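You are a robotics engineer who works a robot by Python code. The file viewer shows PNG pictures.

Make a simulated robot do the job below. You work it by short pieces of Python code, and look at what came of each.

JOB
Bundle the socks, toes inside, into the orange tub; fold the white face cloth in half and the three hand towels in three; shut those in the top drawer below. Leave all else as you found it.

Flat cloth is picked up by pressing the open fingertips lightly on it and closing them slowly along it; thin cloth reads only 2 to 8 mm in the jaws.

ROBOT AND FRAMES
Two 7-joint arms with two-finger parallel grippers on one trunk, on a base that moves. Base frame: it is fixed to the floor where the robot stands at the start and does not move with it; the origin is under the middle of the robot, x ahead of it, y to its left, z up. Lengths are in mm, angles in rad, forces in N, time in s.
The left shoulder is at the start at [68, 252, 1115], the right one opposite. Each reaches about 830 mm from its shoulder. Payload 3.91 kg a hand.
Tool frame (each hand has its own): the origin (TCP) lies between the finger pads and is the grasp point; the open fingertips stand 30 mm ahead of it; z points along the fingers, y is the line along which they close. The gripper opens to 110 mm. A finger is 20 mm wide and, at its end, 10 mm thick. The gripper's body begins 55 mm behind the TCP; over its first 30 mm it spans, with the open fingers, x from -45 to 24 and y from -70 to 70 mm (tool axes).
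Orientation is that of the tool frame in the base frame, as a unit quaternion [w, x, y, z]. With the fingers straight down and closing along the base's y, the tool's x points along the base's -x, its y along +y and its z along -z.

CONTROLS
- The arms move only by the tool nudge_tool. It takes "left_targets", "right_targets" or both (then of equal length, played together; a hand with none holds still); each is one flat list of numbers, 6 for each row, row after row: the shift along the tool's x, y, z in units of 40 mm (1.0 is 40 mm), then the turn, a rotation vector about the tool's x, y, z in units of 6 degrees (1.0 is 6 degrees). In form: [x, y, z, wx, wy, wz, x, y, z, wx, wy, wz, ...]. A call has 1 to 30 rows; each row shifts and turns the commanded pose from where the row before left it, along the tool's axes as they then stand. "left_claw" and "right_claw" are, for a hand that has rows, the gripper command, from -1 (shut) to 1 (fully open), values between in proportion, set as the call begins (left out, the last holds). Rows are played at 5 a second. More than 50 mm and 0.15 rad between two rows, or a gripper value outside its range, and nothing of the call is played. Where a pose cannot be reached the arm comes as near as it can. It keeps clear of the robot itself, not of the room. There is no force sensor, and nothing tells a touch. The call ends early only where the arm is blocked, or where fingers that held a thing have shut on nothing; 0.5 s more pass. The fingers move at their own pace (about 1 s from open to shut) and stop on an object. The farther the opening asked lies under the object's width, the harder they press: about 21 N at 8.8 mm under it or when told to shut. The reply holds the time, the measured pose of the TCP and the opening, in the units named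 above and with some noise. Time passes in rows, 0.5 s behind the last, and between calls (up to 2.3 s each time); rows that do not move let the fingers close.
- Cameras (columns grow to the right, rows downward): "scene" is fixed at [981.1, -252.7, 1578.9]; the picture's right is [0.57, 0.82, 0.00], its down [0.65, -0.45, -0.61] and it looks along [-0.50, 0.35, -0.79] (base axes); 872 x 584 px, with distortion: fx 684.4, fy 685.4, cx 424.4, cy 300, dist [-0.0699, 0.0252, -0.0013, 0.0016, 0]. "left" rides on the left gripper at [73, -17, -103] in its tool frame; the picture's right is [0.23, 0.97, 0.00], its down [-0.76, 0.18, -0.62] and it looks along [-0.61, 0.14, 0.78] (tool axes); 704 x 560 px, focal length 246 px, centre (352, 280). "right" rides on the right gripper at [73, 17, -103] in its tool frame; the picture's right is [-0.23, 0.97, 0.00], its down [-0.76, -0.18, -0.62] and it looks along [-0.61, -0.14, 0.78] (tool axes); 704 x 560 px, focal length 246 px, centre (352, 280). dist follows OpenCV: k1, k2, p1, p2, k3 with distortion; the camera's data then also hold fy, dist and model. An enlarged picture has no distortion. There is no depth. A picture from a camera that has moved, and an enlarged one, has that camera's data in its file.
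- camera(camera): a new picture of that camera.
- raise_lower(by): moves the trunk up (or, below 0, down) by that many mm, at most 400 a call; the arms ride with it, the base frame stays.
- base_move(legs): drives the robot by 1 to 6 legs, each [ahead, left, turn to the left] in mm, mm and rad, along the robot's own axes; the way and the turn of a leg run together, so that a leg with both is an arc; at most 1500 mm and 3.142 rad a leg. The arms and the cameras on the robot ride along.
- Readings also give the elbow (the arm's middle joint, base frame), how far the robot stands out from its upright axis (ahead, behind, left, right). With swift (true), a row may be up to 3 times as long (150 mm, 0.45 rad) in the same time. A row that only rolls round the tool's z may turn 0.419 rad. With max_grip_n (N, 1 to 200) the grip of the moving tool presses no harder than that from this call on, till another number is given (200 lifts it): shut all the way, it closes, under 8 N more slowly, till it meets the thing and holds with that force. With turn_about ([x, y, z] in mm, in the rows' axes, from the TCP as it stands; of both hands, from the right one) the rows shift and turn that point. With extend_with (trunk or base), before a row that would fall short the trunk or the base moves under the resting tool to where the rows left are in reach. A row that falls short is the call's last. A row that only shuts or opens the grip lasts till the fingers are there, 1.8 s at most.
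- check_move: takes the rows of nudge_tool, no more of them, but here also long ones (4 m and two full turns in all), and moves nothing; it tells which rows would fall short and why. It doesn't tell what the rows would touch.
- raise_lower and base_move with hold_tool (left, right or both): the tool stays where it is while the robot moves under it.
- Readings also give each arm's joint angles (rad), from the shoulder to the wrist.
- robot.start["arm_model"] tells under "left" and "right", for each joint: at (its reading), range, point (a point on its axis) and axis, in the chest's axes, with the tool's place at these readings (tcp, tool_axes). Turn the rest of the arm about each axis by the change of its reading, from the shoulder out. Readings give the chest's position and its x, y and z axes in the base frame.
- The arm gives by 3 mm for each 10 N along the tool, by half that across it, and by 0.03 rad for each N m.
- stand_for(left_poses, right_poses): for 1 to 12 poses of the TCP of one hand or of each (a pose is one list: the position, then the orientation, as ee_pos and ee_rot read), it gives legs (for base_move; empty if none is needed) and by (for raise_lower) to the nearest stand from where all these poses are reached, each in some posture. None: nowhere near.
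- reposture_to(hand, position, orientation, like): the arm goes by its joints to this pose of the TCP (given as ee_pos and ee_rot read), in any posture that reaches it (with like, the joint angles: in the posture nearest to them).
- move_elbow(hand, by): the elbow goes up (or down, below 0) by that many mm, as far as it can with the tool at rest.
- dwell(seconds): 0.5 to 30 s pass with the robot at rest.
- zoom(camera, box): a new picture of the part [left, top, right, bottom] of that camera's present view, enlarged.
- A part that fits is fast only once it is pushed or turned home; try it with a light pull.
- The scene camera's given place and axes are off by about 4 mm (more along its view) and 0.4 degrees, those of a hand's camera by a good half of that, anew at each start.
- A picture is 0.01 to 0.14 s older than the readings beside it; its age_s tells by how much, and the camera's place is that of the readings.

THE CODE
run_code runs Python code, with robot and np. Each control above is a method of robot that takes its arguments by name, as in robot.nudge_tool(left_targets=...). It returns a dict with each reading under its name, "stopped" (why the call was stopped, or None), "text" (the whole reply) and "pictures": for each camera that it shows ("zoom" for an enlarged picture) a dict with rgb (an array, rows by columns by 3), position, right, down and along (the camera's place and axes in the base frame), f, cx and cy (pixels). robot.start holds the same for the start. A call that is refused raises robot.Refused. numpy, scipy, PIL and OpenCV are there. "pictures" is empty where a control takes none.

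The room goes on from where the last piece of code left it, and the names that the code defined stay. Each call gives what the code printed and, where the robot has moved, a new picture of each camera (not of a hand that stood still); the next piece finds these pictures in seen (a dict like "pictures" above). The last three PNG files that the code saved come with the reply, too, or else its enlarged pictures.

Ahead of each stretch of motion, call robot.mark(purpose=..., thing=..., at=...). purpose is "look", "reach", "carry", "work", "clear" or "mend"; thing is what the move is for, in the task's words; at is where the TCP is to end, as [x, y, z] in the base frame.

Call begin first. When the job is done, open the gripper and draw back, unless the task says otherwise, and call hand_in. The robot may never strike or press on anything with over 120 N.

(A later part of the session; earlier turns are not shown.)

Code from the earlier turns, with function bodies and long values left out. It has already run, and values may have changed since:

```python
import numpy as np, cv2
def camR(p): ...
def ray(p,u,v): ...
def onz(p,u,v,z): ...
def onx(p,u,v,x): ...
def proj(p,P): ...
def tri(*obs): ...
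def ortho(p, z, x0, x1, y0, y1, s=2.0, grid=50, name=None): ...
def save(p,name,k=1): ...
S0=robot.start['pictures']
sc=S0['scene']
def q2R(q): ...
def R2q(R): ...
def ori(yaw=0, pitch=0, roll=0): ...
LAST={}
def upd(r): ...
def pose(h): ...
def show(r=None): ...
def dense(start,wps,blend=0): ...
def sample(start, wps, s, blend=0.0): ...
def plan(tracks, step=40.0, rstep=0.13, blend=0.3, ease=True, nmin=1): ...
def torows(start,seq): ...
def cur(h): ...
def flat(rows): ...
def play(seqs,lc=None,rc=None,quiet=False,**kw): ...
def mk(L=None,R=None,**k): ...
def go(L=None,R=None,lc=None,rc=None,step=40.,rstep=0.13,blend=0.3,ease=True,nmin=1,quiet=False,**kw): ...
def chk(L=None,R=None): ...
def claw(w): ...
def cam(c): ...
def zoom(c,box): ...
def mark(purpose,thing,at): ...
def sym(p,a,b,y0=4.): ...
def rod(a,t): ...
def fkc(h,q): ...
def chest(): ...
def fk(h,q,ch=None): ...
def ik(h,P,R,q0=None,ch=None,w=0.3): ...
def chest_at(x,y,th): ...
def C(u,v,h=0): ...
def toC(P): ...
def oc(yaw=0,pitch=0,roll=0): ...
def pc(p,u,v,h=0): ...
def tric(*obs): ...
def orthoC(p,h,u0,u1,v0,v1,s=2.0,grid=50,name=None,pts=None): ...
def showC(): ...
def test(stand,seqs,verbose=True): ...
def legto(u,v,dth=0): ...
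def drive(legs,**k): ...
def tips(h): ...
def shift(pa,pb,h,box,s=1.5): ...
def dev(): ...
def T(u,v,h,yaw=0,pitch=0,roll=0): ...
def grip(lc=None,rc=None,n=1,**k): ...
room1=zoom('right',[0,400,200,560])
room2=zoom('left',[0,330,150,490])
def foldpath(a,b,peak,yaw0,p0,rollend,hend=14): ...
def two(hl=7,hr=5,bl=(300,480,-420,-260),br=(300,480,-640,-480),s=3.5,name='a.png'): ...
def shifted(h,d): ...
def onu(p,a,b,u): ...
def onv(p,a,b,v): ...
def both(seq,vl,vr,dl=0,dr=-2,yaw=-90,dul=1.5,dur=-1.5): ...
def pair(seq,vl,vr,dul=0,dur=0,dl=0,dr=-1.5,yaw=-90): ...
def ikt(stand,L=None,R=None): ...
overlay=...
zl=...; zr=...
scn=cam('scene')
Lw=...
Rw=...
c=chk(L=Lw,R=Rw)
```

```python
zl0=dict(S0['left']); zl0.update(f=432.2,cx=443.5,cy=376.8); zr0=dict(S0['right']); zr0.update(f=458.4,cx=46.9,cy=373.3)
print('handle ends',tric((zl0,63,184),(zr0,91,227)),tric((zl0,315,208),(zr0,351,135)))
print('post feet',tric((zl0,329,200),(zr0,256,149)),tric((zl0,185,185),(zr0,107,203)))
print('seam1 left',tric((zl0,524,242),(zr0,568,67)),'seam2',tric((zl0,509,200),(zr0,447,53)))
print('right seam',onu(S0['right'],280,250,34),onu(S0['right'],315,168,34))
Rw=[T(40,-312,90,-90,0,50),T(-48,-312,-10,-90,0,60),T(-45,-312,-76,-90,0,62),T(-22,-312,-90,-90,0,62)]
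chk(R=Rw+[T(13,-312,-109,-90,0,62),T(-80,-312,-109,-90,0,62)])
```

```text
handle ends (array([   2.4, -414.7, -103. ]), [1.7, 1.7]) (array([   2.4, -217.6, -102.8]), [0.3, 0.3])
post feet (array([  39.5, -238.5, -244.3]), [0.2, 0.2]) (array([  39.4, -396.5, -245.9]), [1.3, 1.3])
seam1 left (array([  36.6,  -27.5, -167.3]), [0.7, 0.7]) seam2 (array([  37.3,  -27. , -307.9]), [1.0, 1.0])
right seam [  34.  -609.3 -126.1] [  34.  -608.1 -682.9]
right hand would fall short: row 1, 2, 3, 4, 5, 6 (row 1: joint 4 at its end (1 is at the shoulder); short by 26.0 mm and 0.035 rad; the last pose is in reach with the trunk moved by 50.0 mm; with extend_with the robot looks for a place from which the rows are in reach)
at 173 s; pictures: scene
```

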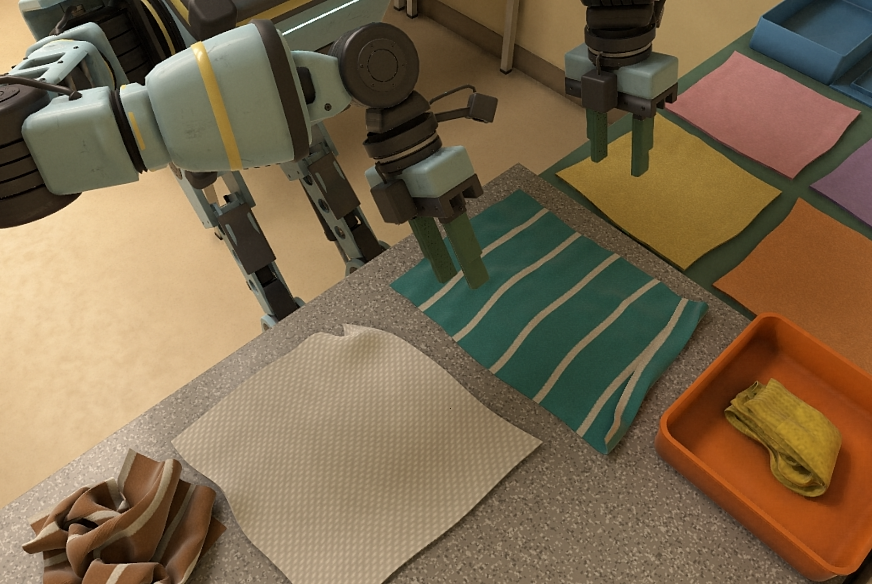

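```python
def fl(p,a,b): return toC(onz(p,a,b,0)).round(0)[:2]
print('cart wheel',fl(room1,235,135),'rack foot',fl(room2,20,210),'scene legs',fl(sc,140,153),fl(sc,222,237))
pl=cam('left'); print('left cam',fl(pl,82,377))
print('bin',fl(S0['right'],25,180))
ikt((-505,-380),R=[T(20,-400,110,-90,0,40),T(-48,-335,-10,-90,0,55),T(-45,-330,-76,-90,0,62),T(13,-330,-109,-90,0,62),T(-80,-330,-110,-90,0,50),T(-190,-330,-112,-90,0,28)])
```

```text
cart wheel [-1885. -1686.] rack foot [-1554. -2211.] scene legs [-1586.  -107.] [-1036.  -106.]
left cam [ -967. -1830.]
bin [ -354. -1929.]
right [  20. -400.  110.] err 0.0 marg 0.52 j4 [ 2.44  0.31 -1.71  1.99 -1.95  1.48  0.15] wrist [-121. -400.  279.]
right [ -48. -335.  -10.] err 0.0 marg 0.27 j6 [ 2.22 -0.04 -1.96  2.09 -2.43  1.73  0.66] wrist [-228. -335.  116.]
right [ -45. -330.  -76.] err 0.0 marg 0.22 j5 [ 2.09 -0.15 -2.16  1.98 -2.64  1.77  0.78] wrist [-239. -330.   27.]
right [  13. -330. -109.] err 0.0 marg 0.16 j5 [ 2.05 -0.12 -2.23  1.79 -2.7   1.58  0.73] wrist [-181. -330.   -6.]
right [ -80. -330. -110.] err 0.0 marg 0.28 j2 [ 2.03 -0.12 -2.11  2.01 -2.52  1.69  0.76] wrist [-248. -330.   31.]
right [-190. -330. -112.] err 0.0 marg 0.30 j2 [ 1.96 -0.1  -1.93  2.16 -2.22  1.69  0.76] wrist [-293. -330.   82.]
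at 173 s; pictures: none, as the robot has not moved
```

```python
mark('reach','top drawer',T(13,-330,-109,-90,0,62)[0])
drive([legto(-505,-380)])
Rw=[T(10,-440,110,-90,0,42),T(-52,-345,-5,-90,0,55),T(-48,-330,-76,-90,0,62),T(-25,-330,-89,-90,0,62)]
c=chk(R=Rw+[T(13,-330,-109,-90,0,62),T(-80,-330,-110,-90,0,50),T(-170,-330,-112,-90,0,30)])
if 'every row' in c['text']:
    go(R=Rw,rc=claw(36),step=35,quiet=True); show(); showC()
    zr=zoom('right',[170,60,530,330]); overlay(zr,[C(2.4,v,-103) for v in(-415,-370,-330,-290,-260)],'a.png')
```

```text
None
left TCP [  77.  -265.3  179. ] tip [  84.8 -265.3  150. ] w 45.3
right TCP [  67.2 -516.7  175.2] tip [  84.4 -516.9  150.7] w 42.0
base [-501.8 -378.1] 0.0
[28.4, -140.5, 1123.3] [620.0, 300.0, 430.0, 490.0]
every row is in reach
left [ 539.1   40.8 1088.4] z [ 0.26  0.03 -0.97] y [0.96 0.13 0.26] w 45.3 q [2.421, 0.433, -1.593, 1.494, 1.648, -1.588, -0.513] elb [288.9, 262.0, 1218.0]
right [420.  -39.6 834.9] z [ 0.87  0.12 -0.47] y [0.47 0.06 0.88] w 36.1 q [2.133, -0.173, -2.227, 1.927, -2.609, 1.674, 0.833] elb [390.0, -264.9, 1113.0]
t 179.2 stopped None base [-19.0, -148.4, 0.136] chest [28.4, -141.6, 1121.9] trunk [-378.0, 137.0]
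left TCP [  76.6 -266.5  179.4] tip [  84.3 -266.5  150.4] w 45.3
right TCP [ -52.3 -330.1  -74.1] tip [ -25.8 -330.1  -88.2] w 36.1
base [-502.  -378.5] 0.0
at 179 s; pictures: scene, right, left, a.png
```

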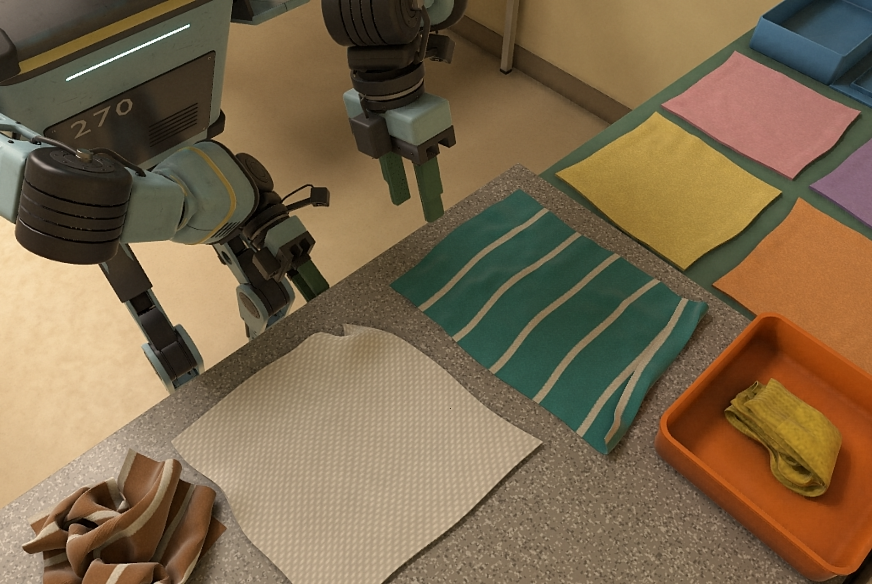

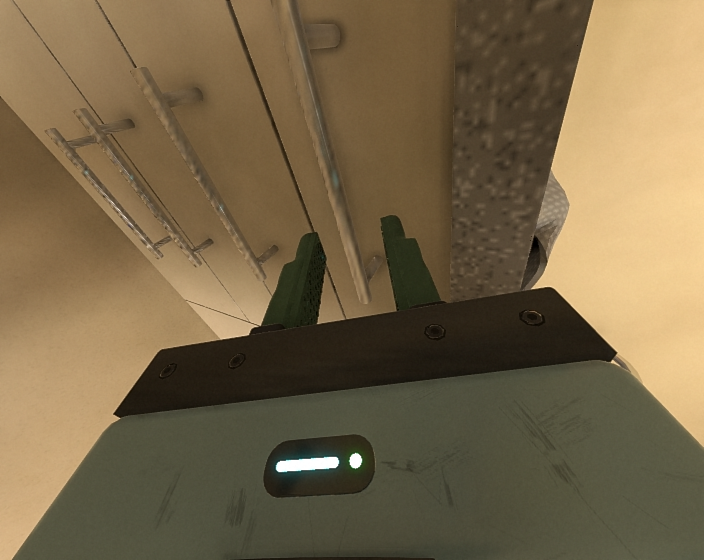

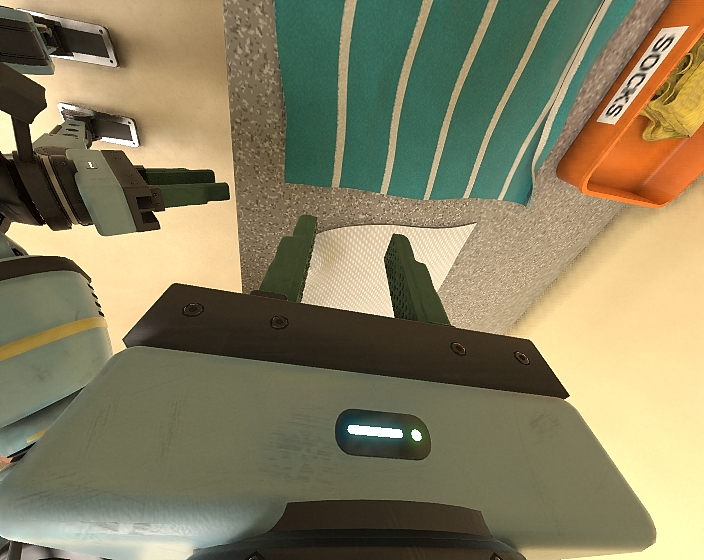

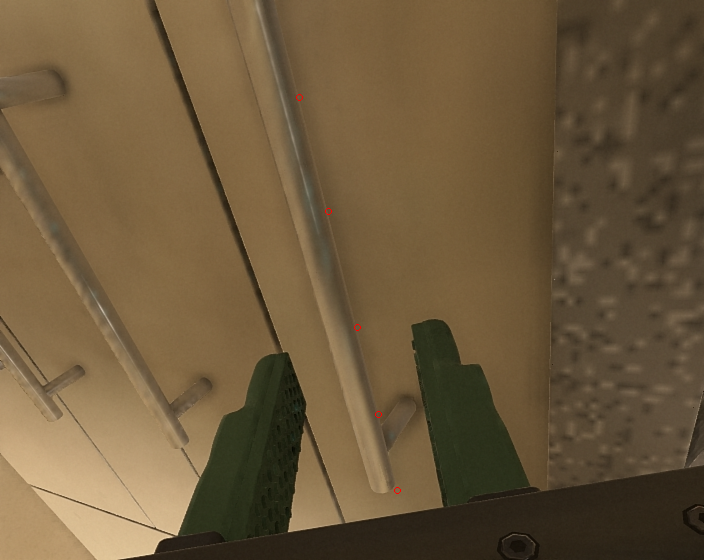

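```python
go(R=[T(-20,-330,-98,-90,0,62),T(12,-330,-115,-90,0,62)],step=15,quiet=True); print(dev())
grip(rc=-1,max_grip_n=200); print(dev())
zr=zoom('right',[170,60,530,330])
```

```text
{'right': array([-0.6,  0.1,  0.7])}
grip 45.3 11.9 None 181.9
{'right': array([-0.9,  0. , -0.1])}
at 182 s; pictures: scene, right, 307_zoom.png
```

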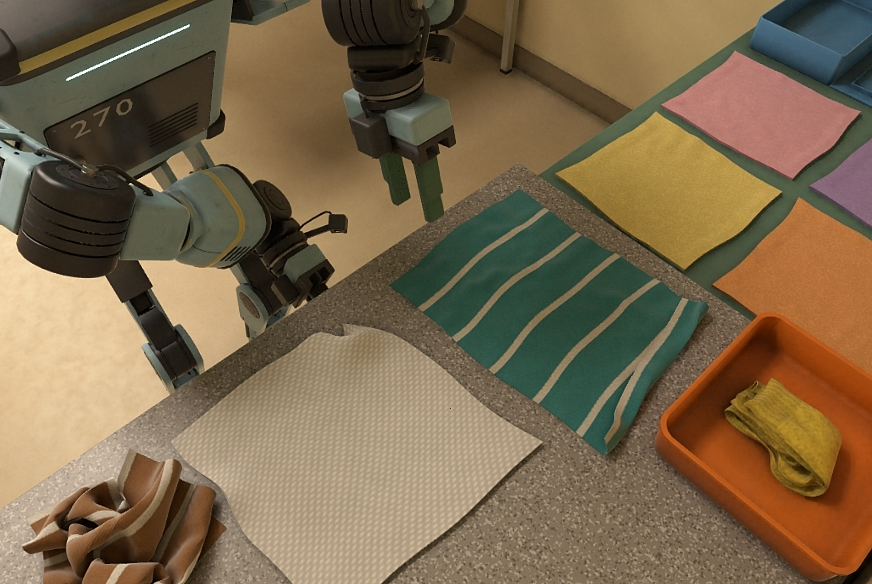

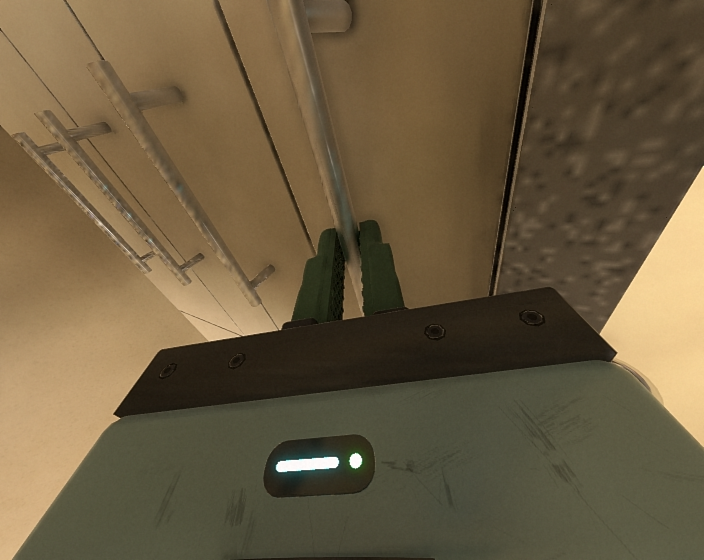

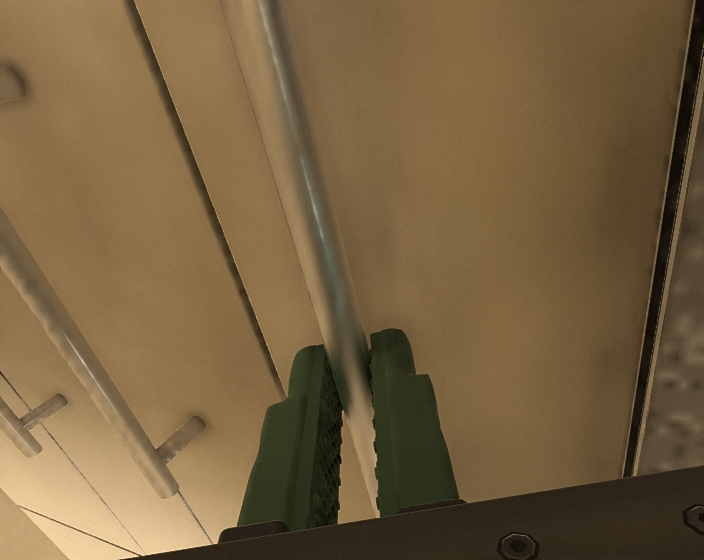

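```python
def HB(u,r,v=-330,d=14,h=-108.5): return T(u+d*np.sin(np.radians(r)),v,h-d*np.cos(np.radians(r)),-90,0,r)
mark('work','top drawer',HB(-340,32)[0])
r=go(R=[HB(-25,62)],step=10,quiet=True); print(dev(),LAST['right_gripper_width'])
if not r.get('bad') and LAST['right_gripper_width']>8:
    r=go(R=[HB(-85,52),HB(-180,32)],step=22,quiet=True); print(dev(),LAST['right_gripper_width']); showC()
```

```text
{'right': array([ 1.6, -0.1, -0.3])} 11.7
{'right': array([0.3, 0.3, 3.1])} 11.7
left TCP [  76.7 -266.3  179.5] tip [  84.5 -266.3  150.5] w 45.3
right TCP [-188.2 -329.7  -91.8] tip [-172.3 -329.6 -117.2] w 11.7
base [-502.1 -378.5] 0.0
at 185 s; pictures: scene, right
```

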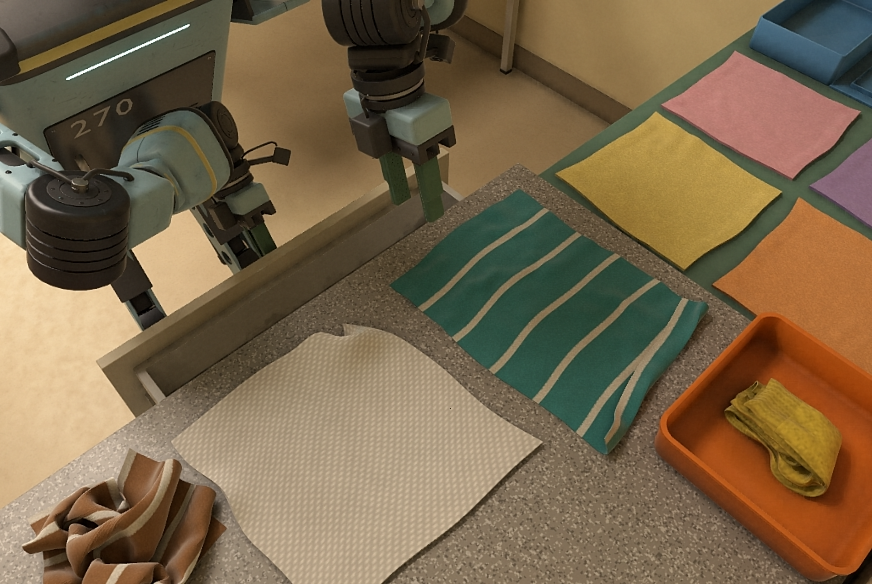

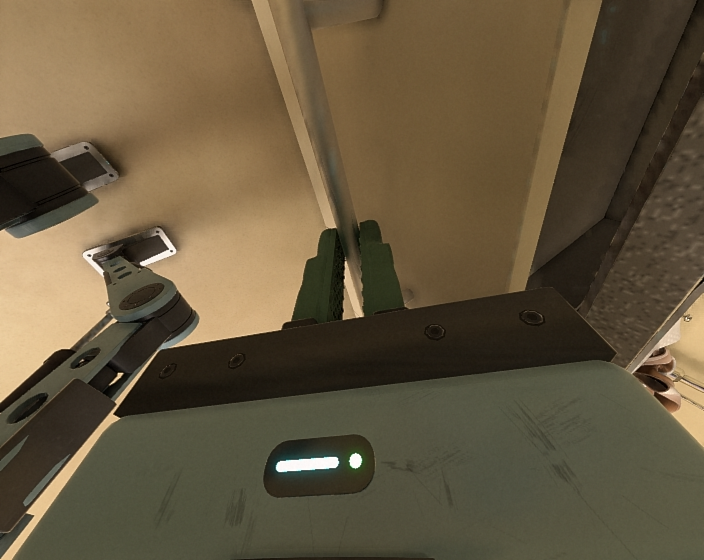

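```python
go(R=[HB(-182,32,h=-105.5)],quiet=True); print(dev())
r=drive([[-145,0,0]]); print(r['text'][:300])
z=zoom('scene',[0,60,540,460])
```

```text
{'right': array([1.1, 0.3, 0.1])}
None
left TCP [ -69.7 -266.6  179.2] tip [ -61.9 -266.7  150.2] w 45.3
right TCP [-338.  -329.   -91.5] tip [-322.3 -328.9 -117.1] w 11.7
base [-650.4 -380.1] -0.002
[-116.7, -161.1, 1122.4] [620.0, 300.0, 430.0, 310.0]
t: 187.1
left_ee_pos: [394.2, 20.9, 1088.2]
left_ee_rot: [0.086, 0.653, 0.746, 0.098]
left_gripper_width: 45.3
left_joint angles: [2.419, 0.435, -1.593, 1.494, 1.648, -1.588, -0.513]
left_elbow: [145.1, 241.9, 1219.1]
right_ee_pos: [136.8, -77.2, 817.5]
right_ee_rot: [0.176, 0.633, 0.725, 0.206]
rig
at 187 s; pictures: scene, right, left, 314_zoom.png
```

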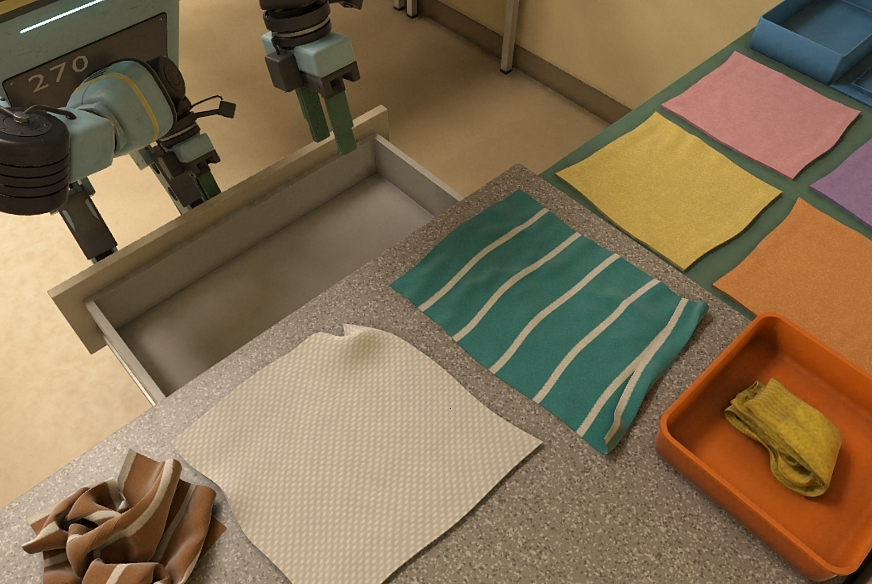

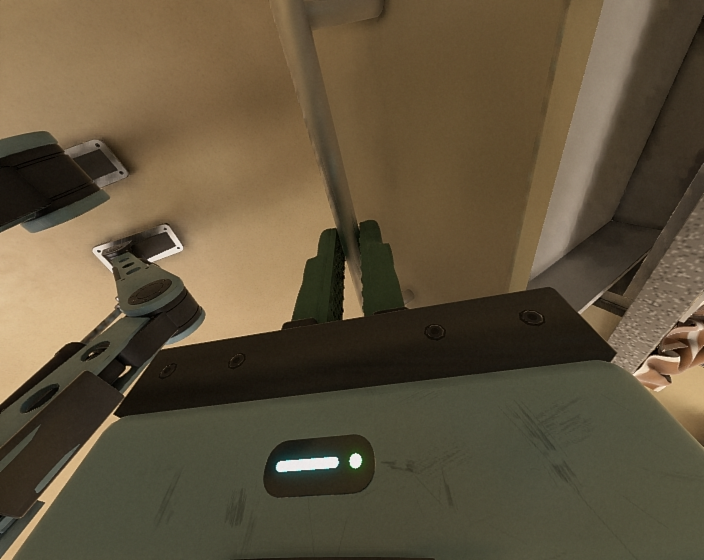

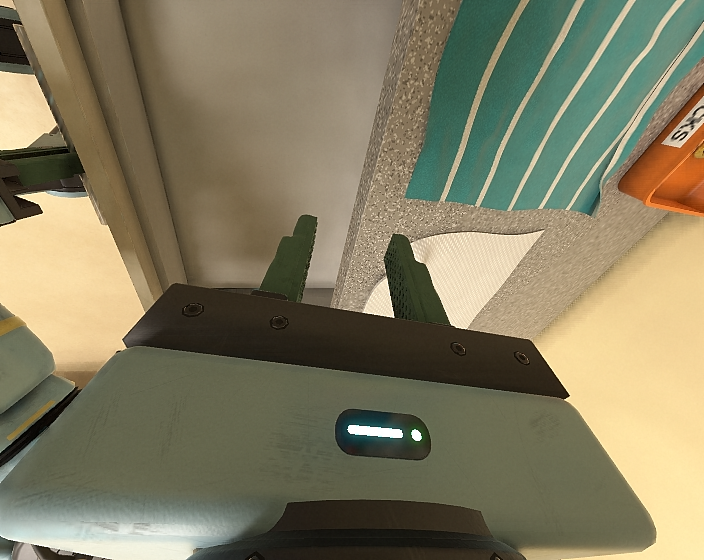

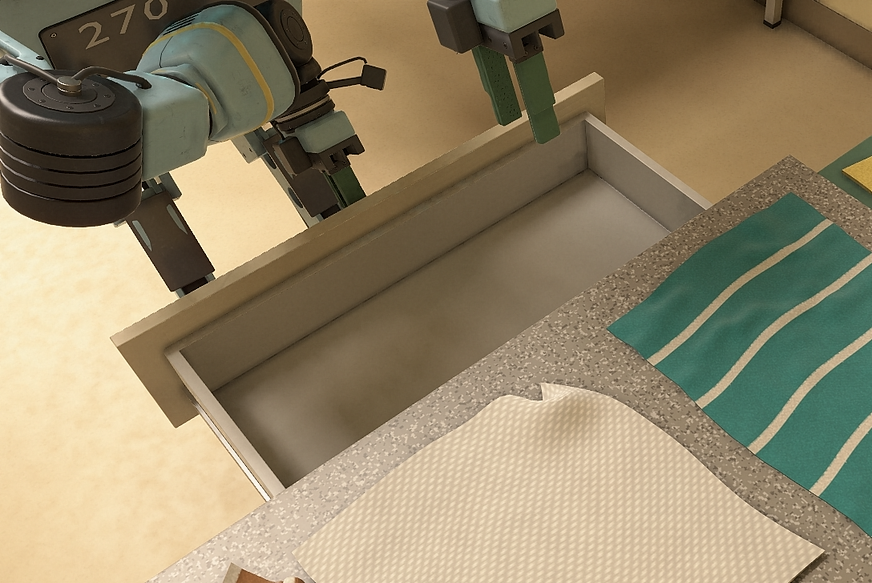

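```python
pl=cam('left'); zl=zoom('left',[0,0,420,330])
for u in(-268,-262,-256):
    print(u,'L top',onu(z,587,120,u),'L floor',onu(z,587,168,u),'R top',onu(z,179,350,u),'R floor',onu(z,213,391,u))
print('panel',onu(z,110,338,-292),onu(z,598,72,-292),onu(z,118,349,-274),onu(z,604,79,-274))
for h in(-140,-150,-160): print(h,pc(pl,190,284,h).round(0),pc(pl,128,80,h).round(0),pc(pl,320,288,h).round(0),pc(z,400,285,h).round(0))
```

```text
-268 L top [-268.   -53.6  -86.3] L floor [-268.   -59.  -159.2] R top [-268.  -573.9  -84.2] R floor [-268.  -567.7 -160.1]
-262 L top [-262.   -58.2  -80.2] L floor [-262.   -63.5 -152.5] R top [-262.  -574.3  -78.1] R floor [-262.  -568.1 -153.4]
-256 L top [-256.   -62.7  -74.1] L floor [-256.   -68.  -145.8] R top [-256.  -574.6  -72. ] R floor [-256.  -568.5 -146.7]
panel [-292.  -617.7  -50.3] [-292.   -13.8  -50.2] [-274.  -617.6  -50.1] [-274.   -19.5  -47.5]
-140 [-248. -558. -140.] [-261. -248. -140.] [   8. -569. -140.] [-243. -348. -140.]
-150 [-251. -567. -150.] [-265. -249. -150.] [  11. -578. -150.] [-252. -345. -150.]
-160 [-254. -575. -160.] [-269. -250. -160.] [  14. -587. -160.] [-261. -342. -160.]
at 187 s; pictures: 317_zoom.png
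```

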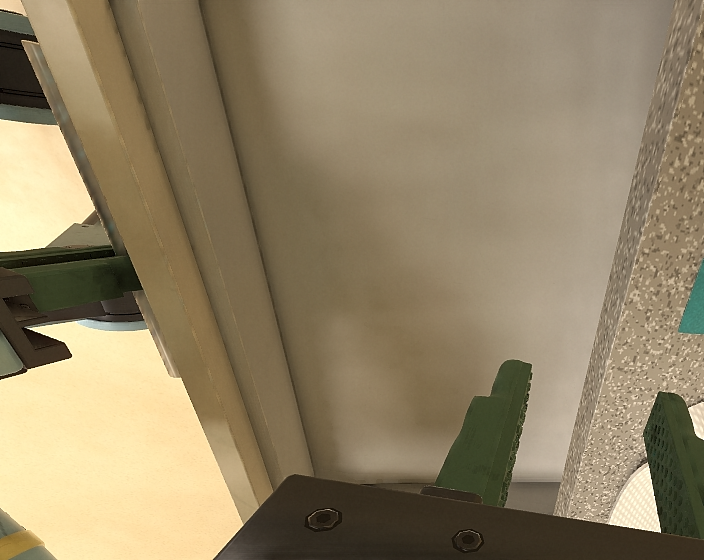

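```python
p,R=cur('right'); print(toC(p+R.apply([0,0,16])))
Rw=[HB(-350,30,v=-329,h=-105.3)]
Rw2=[T(-357,-329,-85,-90,0,27),T(-345,-345,0,-90,0,15),T(-150,-480,90,-90,-3,3),T(-40,-505,90,-90,-5,0)]
c=chk(R=Rw+Rw2)
if 'every row' in c['text']:
    go(R=Rw,step=10,quiet=True); print(dev(),LAST['right_gripper_width'])
    mark('clear','top drawer',Rw2[-1][0])
    grip(rc=claw(28))
    go(R=Rw2[:2],step=25,quiet=True)
    go(R=Rw2[2:],L=[T(-50,-268,120,-90,3,6),T(-40,-268,90,-90,5,0)],lc=claw(66),rc=claw(66),quiet=True); showC()
```

```text
[-329.63984812 -328.93934011 -105.15017215]
every row is in reach
{'right': array([0.5, 0. , 0.1])} 11.9
grip 45.3 27.7 None 189.4
left TCP [ -39.5 -265.1  119.7] tip [ -39.4 -267.7   89.8] w 66.4
right TCP [ -40.6 -509.   119.1] tip [ -40.7 -506.4   89.2] w 65.8
base [-650.4 -379.1] 0.0
at 194 s; pictures: scene, right, left
```

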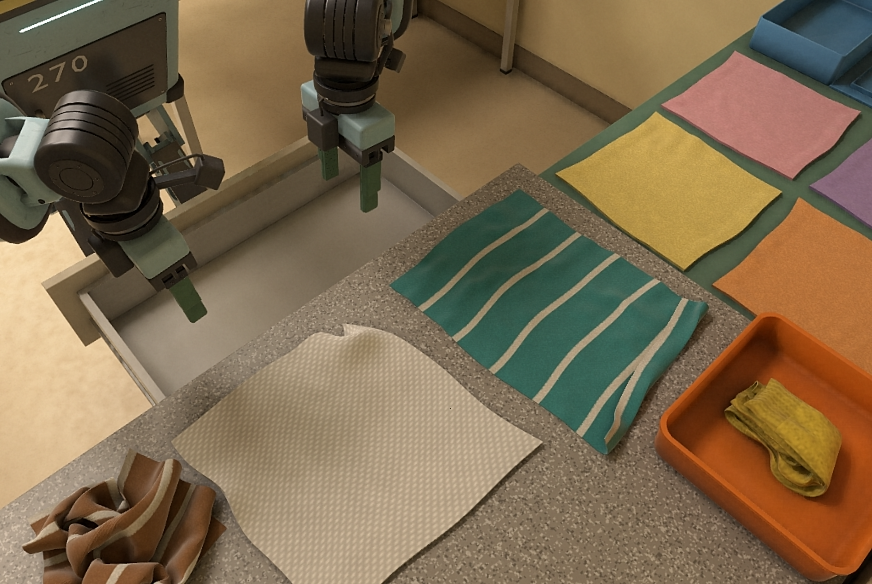

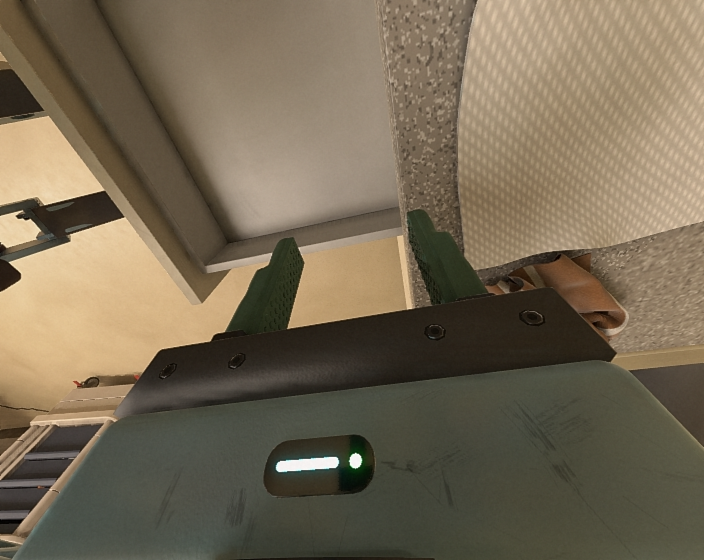

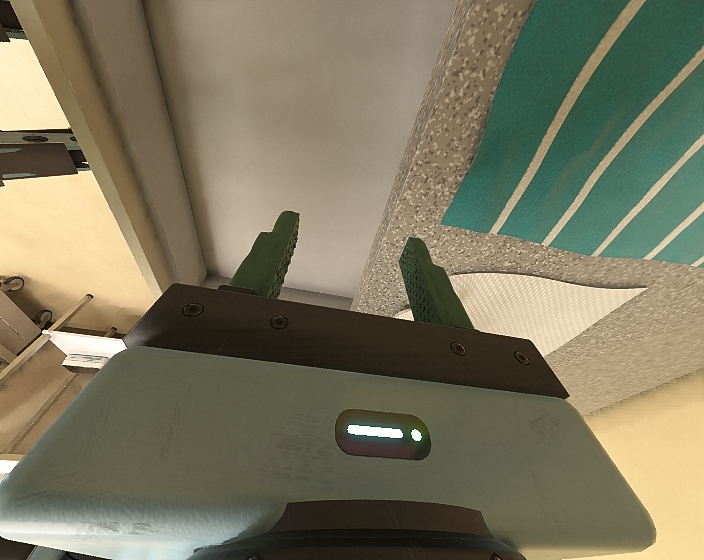

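```python
mark('reach','white face cloth',T(188,-341,8,-90,5)[0])
r=drive([legto(-462,-455)])
pl,pr=two(hl=8,hr=6,bl=(20,380,-480,-280),br=(20,380,-640,-440),s=2.5)
```

```text
None
left TCP [ 145.8 -343.7  119.6] tip [ 145.8 -346.3   89.7] w 66.4
right TCP [ 143.3 -587.6  118.7] tip [ 143.2 -585.    88.8] w 65.8
base [-472.3 -455.1] -0.004
[75.8, -212.0, 1122.3] [670.0, 300.0, 400.0, 420.0]
at 196 s; pictures: scene, right, left, a.png
```

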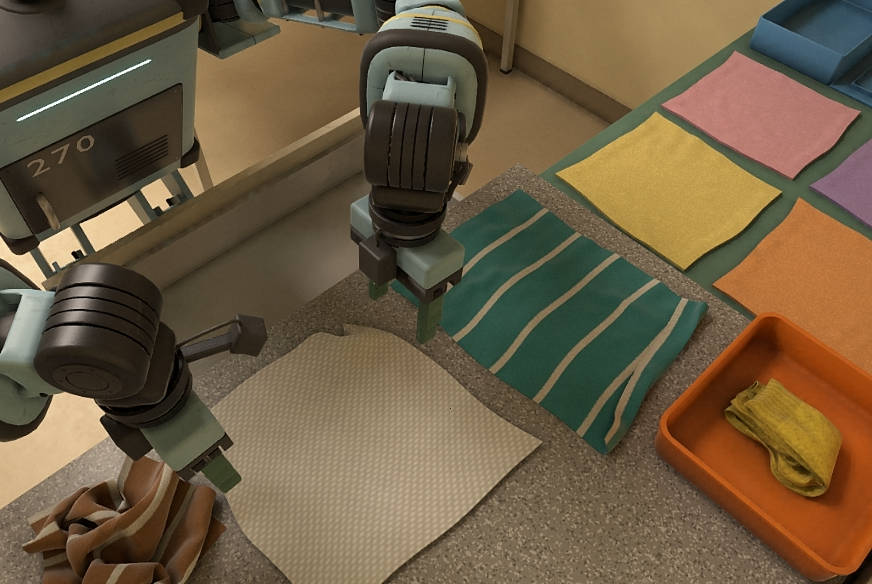

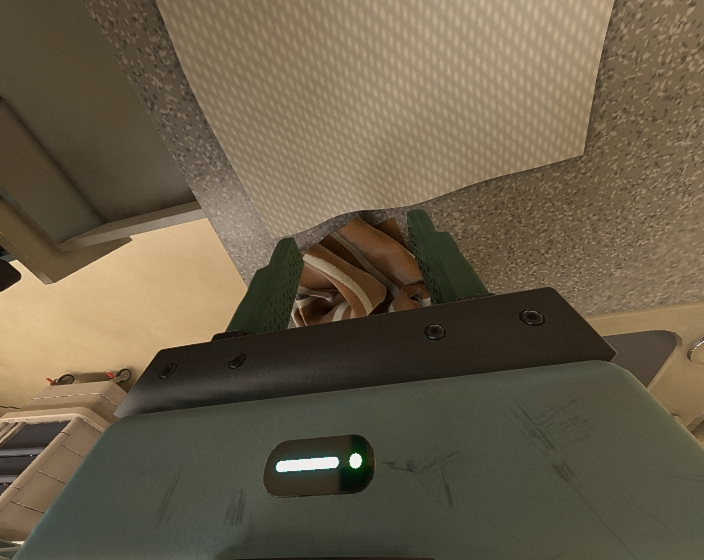

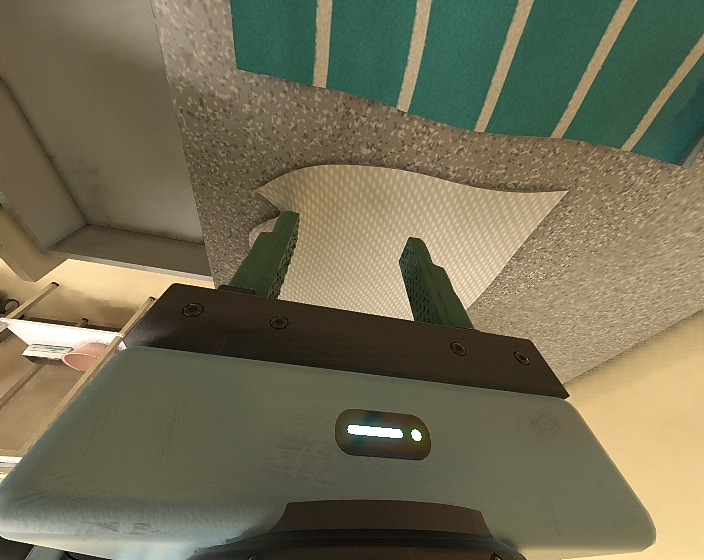

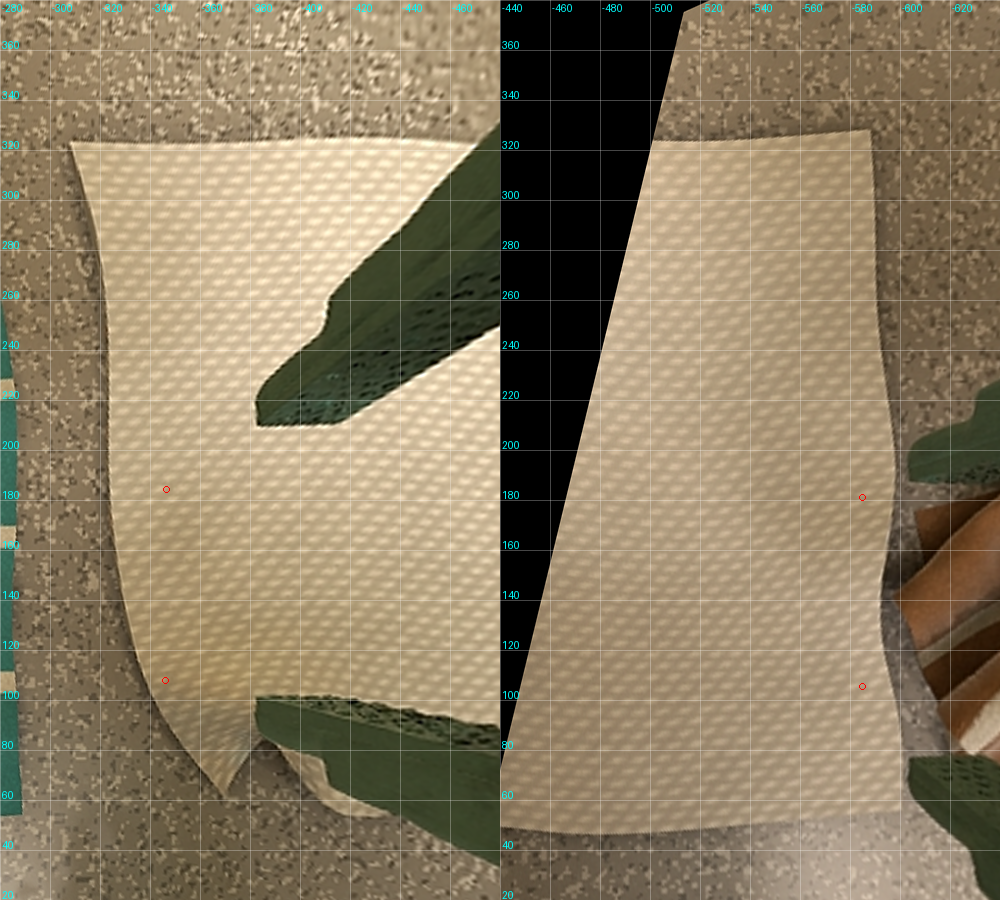

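```python
gl=(185,-339); gr=(192,-580)
go(L=[T(*gl,30,-90,5),T(*gl,14,-90,5)],R=[T(*gr,28,-90,-5),T(*gr,12,-90,-5)],lc=claw(80),rc=claw(80),step=25,quiet=True); print(dev())
go(L=[T(*gl,6,-90,5)],R=[T(*gr,4.5,-90,-5)],step=5,quiet=True); print(dev()); showC()
zl=zoom('left',[210,130,500,340]); zr=zoom('right',[210,120,500,330])
```

```text
{'left': array([-1.7,  0.2,  0.2]), 'right': array([-0.9,  0.3,  0.6])}
{'left': array([-1.8,  0.1,  3.5]), 'right': array([-1.4,  0.5,  3.1])}
left TCP [ 183.2 -336.3   39.4] tip [ 183.3 -338.8    9.5] w 80.3
right TCP [ 190.6 -582.1   37.5] tip [ 190.7 -579.5    7.6] w 79.6
base [-471.9 -455.3] -0.004
at 199 s; pictures: scene, right, left, 330_zoom.png, 331_zoom.png
```

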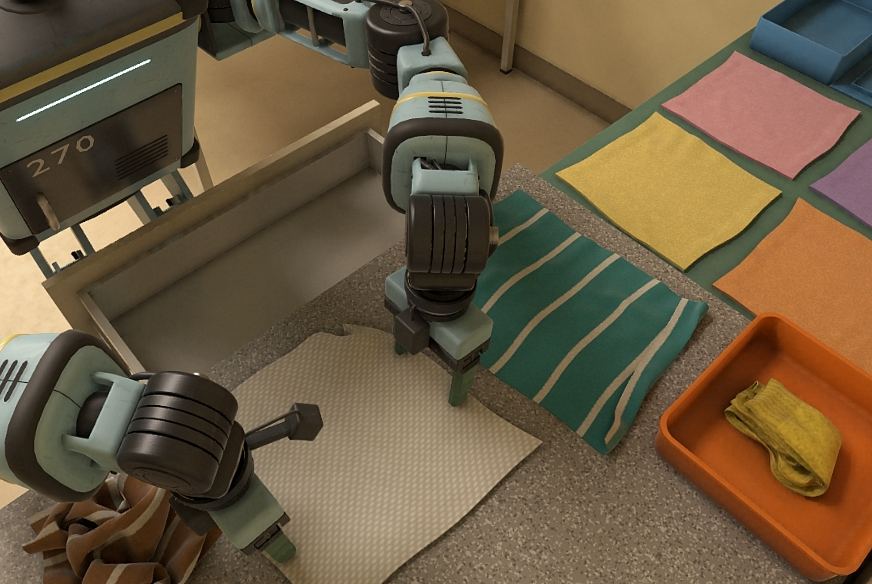

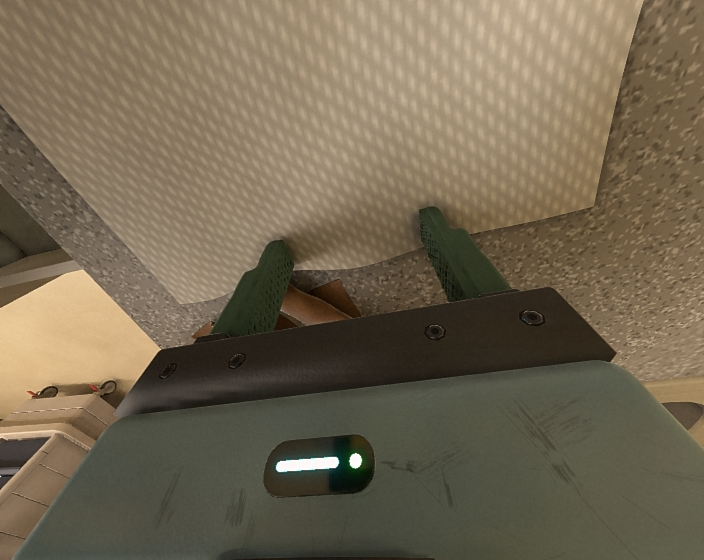

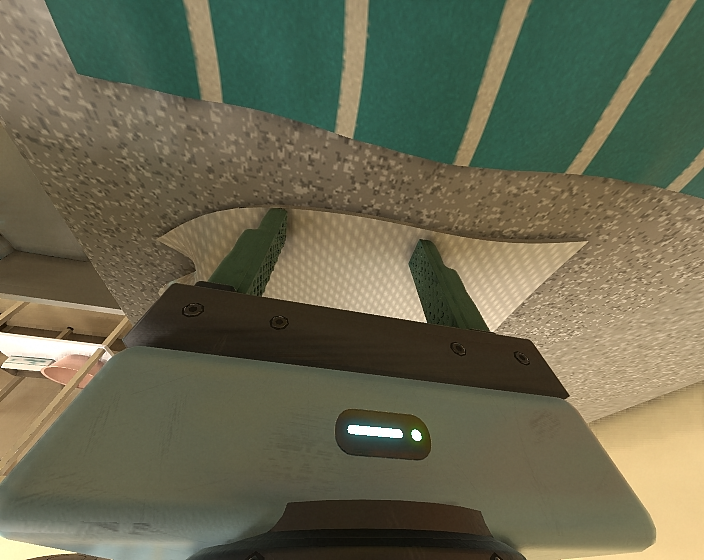

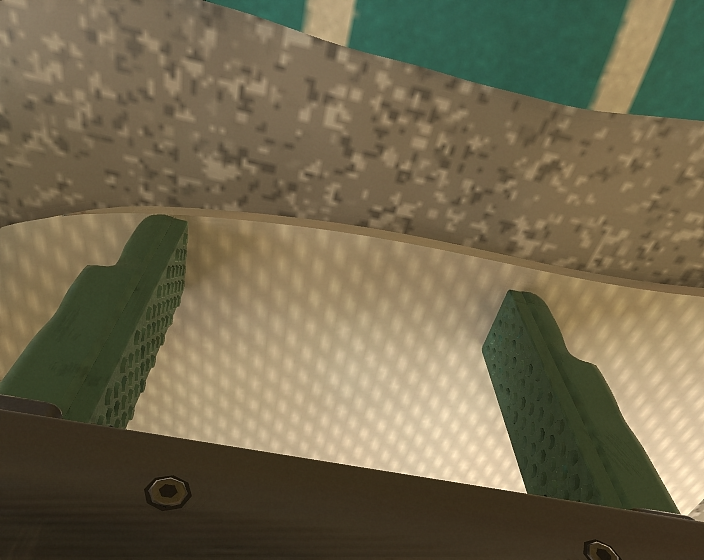

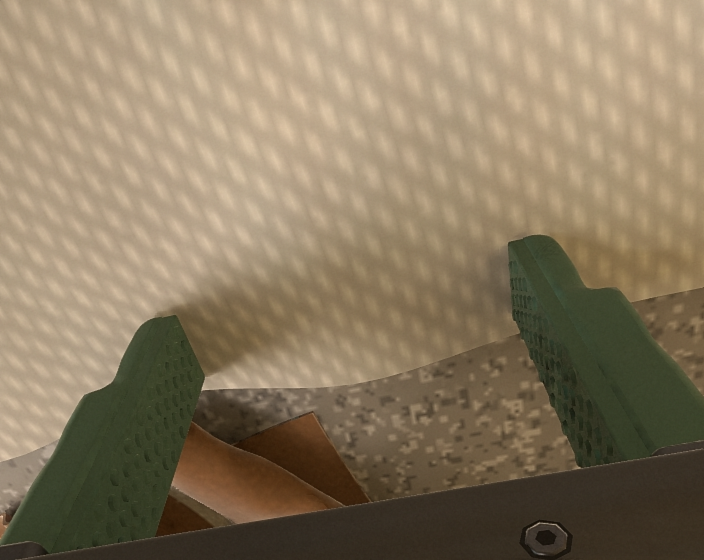

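```python
mark('work','white face cloth',T(gl[0]+1,gl[1],7,-90,5)[0])
go(L=[T(gl[0]+1.5,gl[1],6.9,-90,5)],R=[T(gr[0]+1,gr[1],5,-90,-5)],lc=-1,rc=-1,nmin=8,max_grip_n=7.9,ease=False,blend=0,quiet=True); print(dev(),LAST['left_gripper_width'],LAST['right_gripper_width'],LAST['t'])
pl,pr=two(hl=8,hr=6,bl=(20,380,-480,-280),br=(20,380,-640,-440),s=2.5)
```

```text
{'left': array([-1.8,  0.3,  2.6]), 'right': array([-2.4,  0.4,  2.8])} 6.6 6.2 206.0
at 206 s; pictures: scene, right, left, a.png
```

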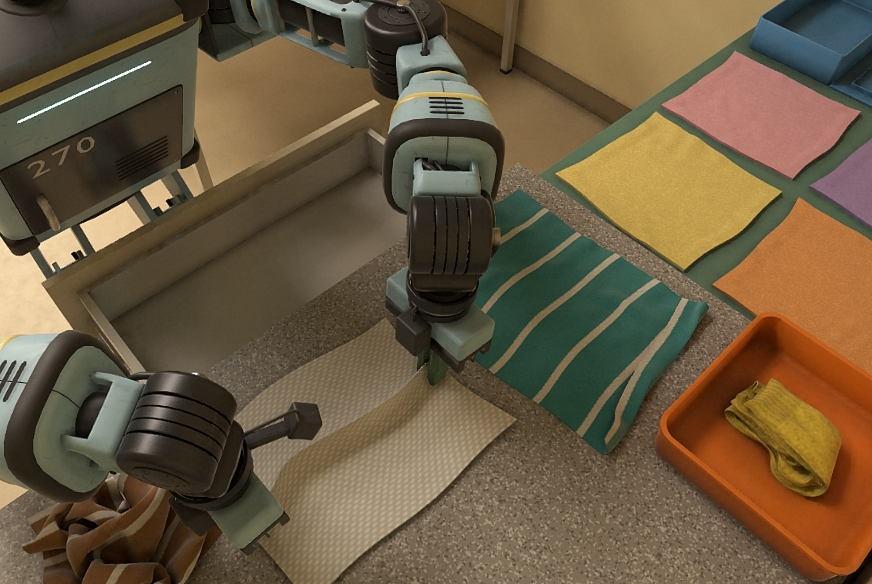

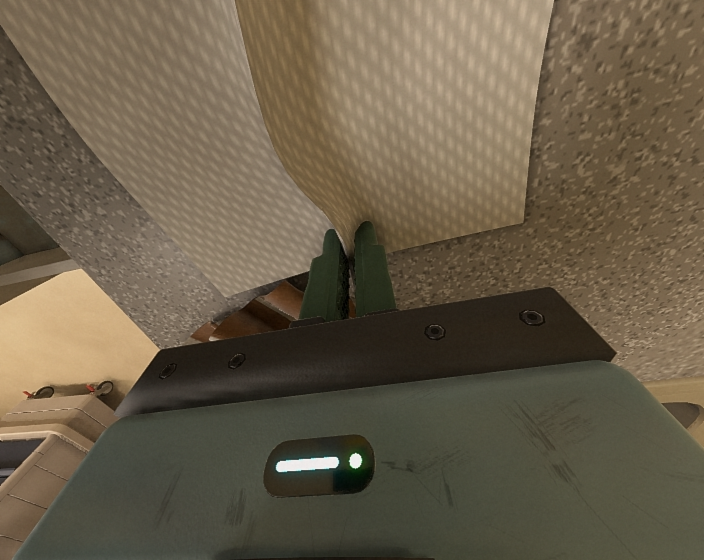

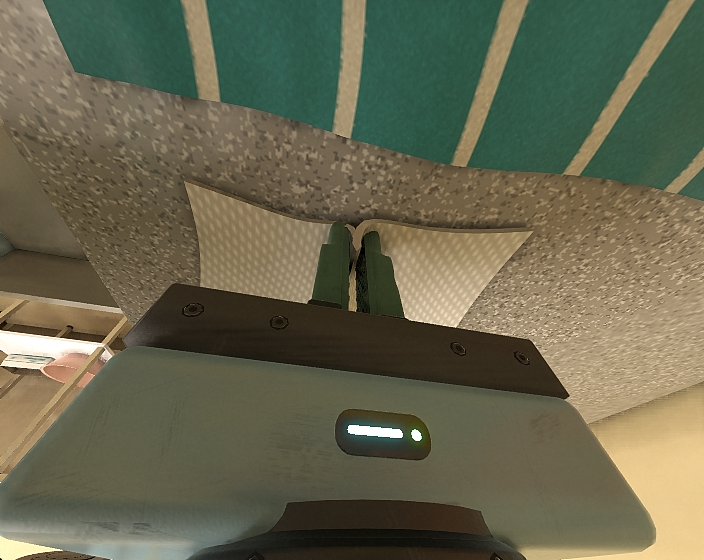

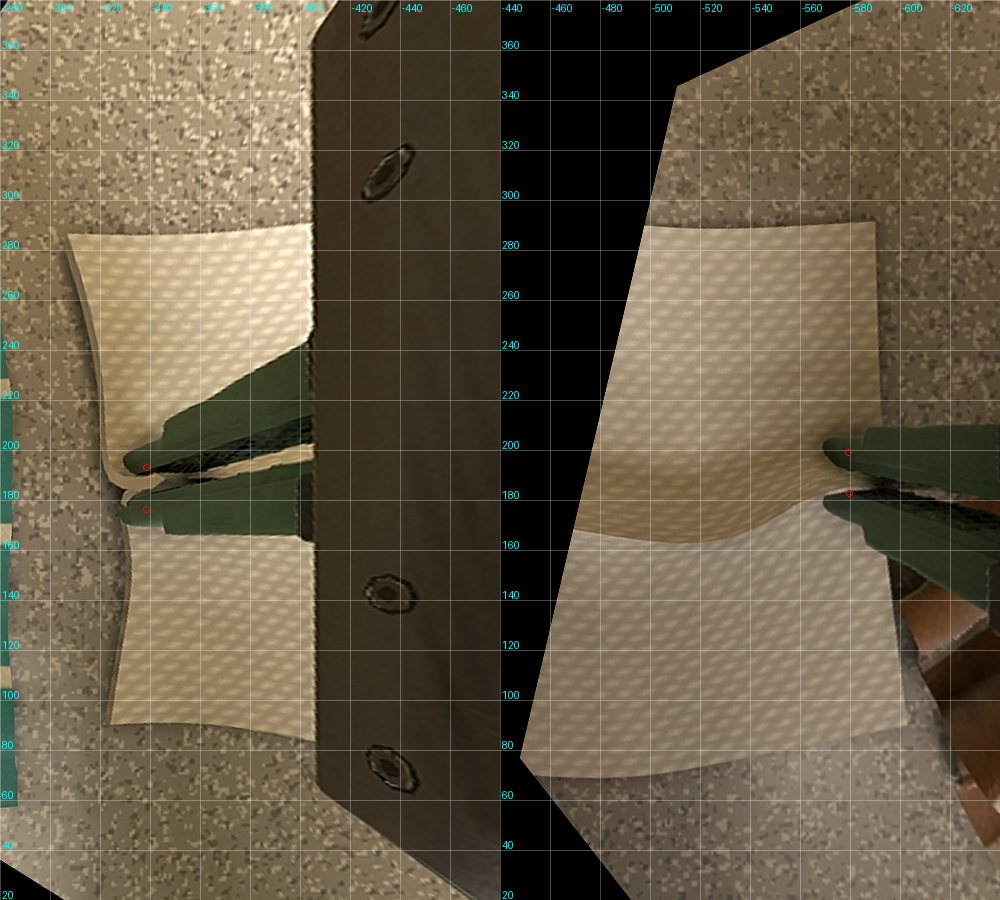

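```python
showC(); show()
s=cam('scene'); save(s,'s.png',1.5)
```

```text
left TCP [ 184.7 -336.1   39.4] tip [ 184.7 -338.6    9.5] w 6.6
right TCP [ 190.6 -582.2   37.7] tip [ 190.7 -579.6    7.8] w 6.2
base [-471.9 -455.3] -0.004
left [655.6 -13.5 948.4] z [ 0.01 -0.08 -1.  ] y [ 0.99  0.14 -0.  ] w 6.6 q [2.138, 0.265, -1.609, 0.96, 1.7, -1.532, -0.874] elb [377.9, 141.0, 1129.9]
right [ 694.8 -256.6  946.7] z [-0.01  0.09 -1.  ] y [0.99 0.14 0.  ] w 6.2 q [2.061, 0.251, -1.442, 0.915, -1.59, 1.606, -0.916] elb [460.0, -470.0, 1110.2]
t 206.0 stopped None base [21.2, -220.4, 0.132] chest [75.3, -212.0, 1120.6] trunk [-377.0, 137.0]
at 206 s; pictures: s.png
```

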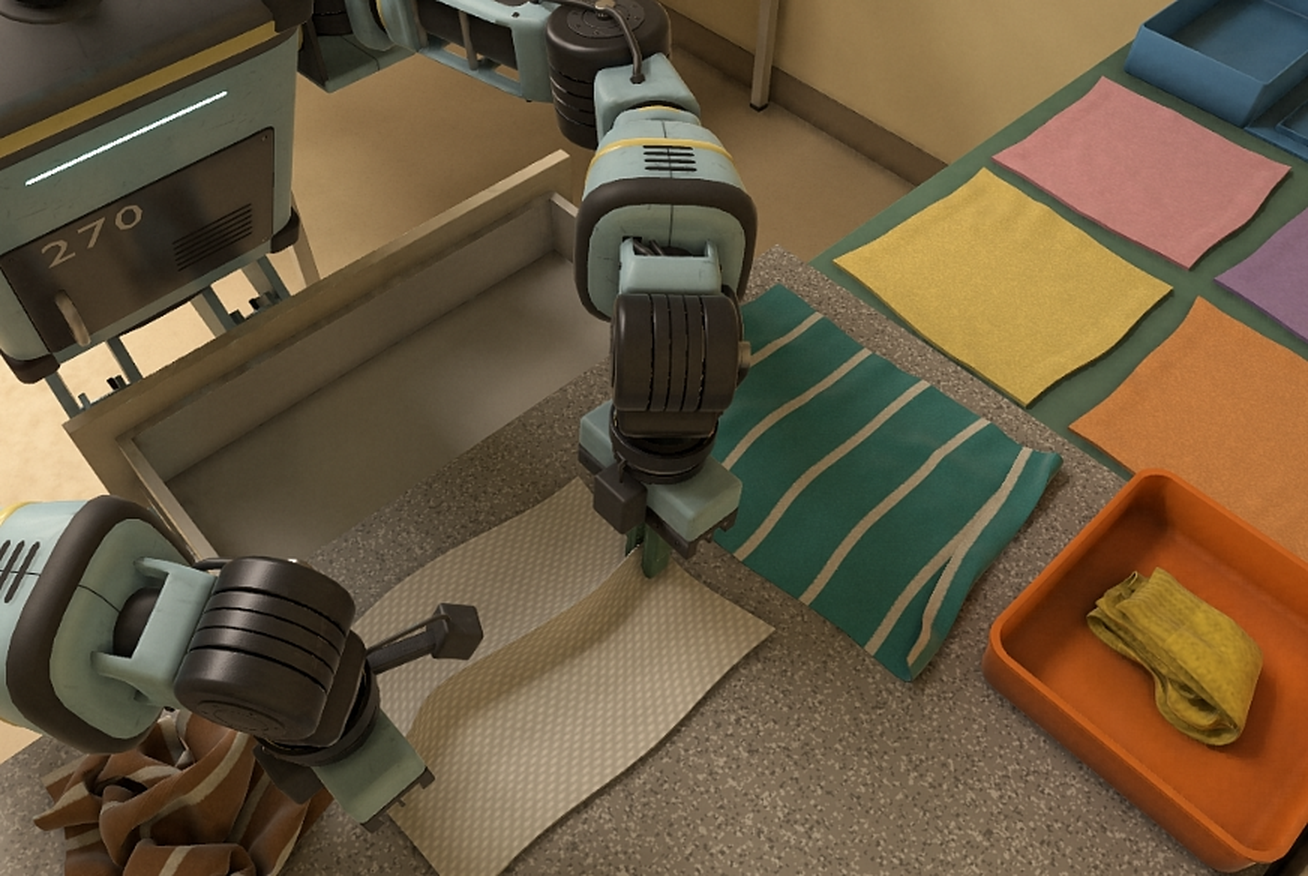

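```python
L=[T(183,-338.6,60,-90,2,0),T(160,-338.6,135,-90,0,0)]
R=[T(187,-579.6,58,-90,-2,0),T(160,-579.6,133,-90,0,0)]
mark('work','white face cloth',L[-1][0])
go(L=L,R=R,lc=-1,rc=-1,max_grip_n=20,step=22,quiet=True); showC()
s=cam('scene'); save(s,'s.png',1.5)
```

```text
left TCP [ 159.3 -338.   165.4] tip [ 159.1 -338.1  135.4] w 6.4
right TCP [ 158.5 -579.   163.4] tip [ 158.4 -579.1  133.4] w 5.1
base [-471.9 -455.3] -0.004
at 208 s; pictures: scene, right, left, s.png
```

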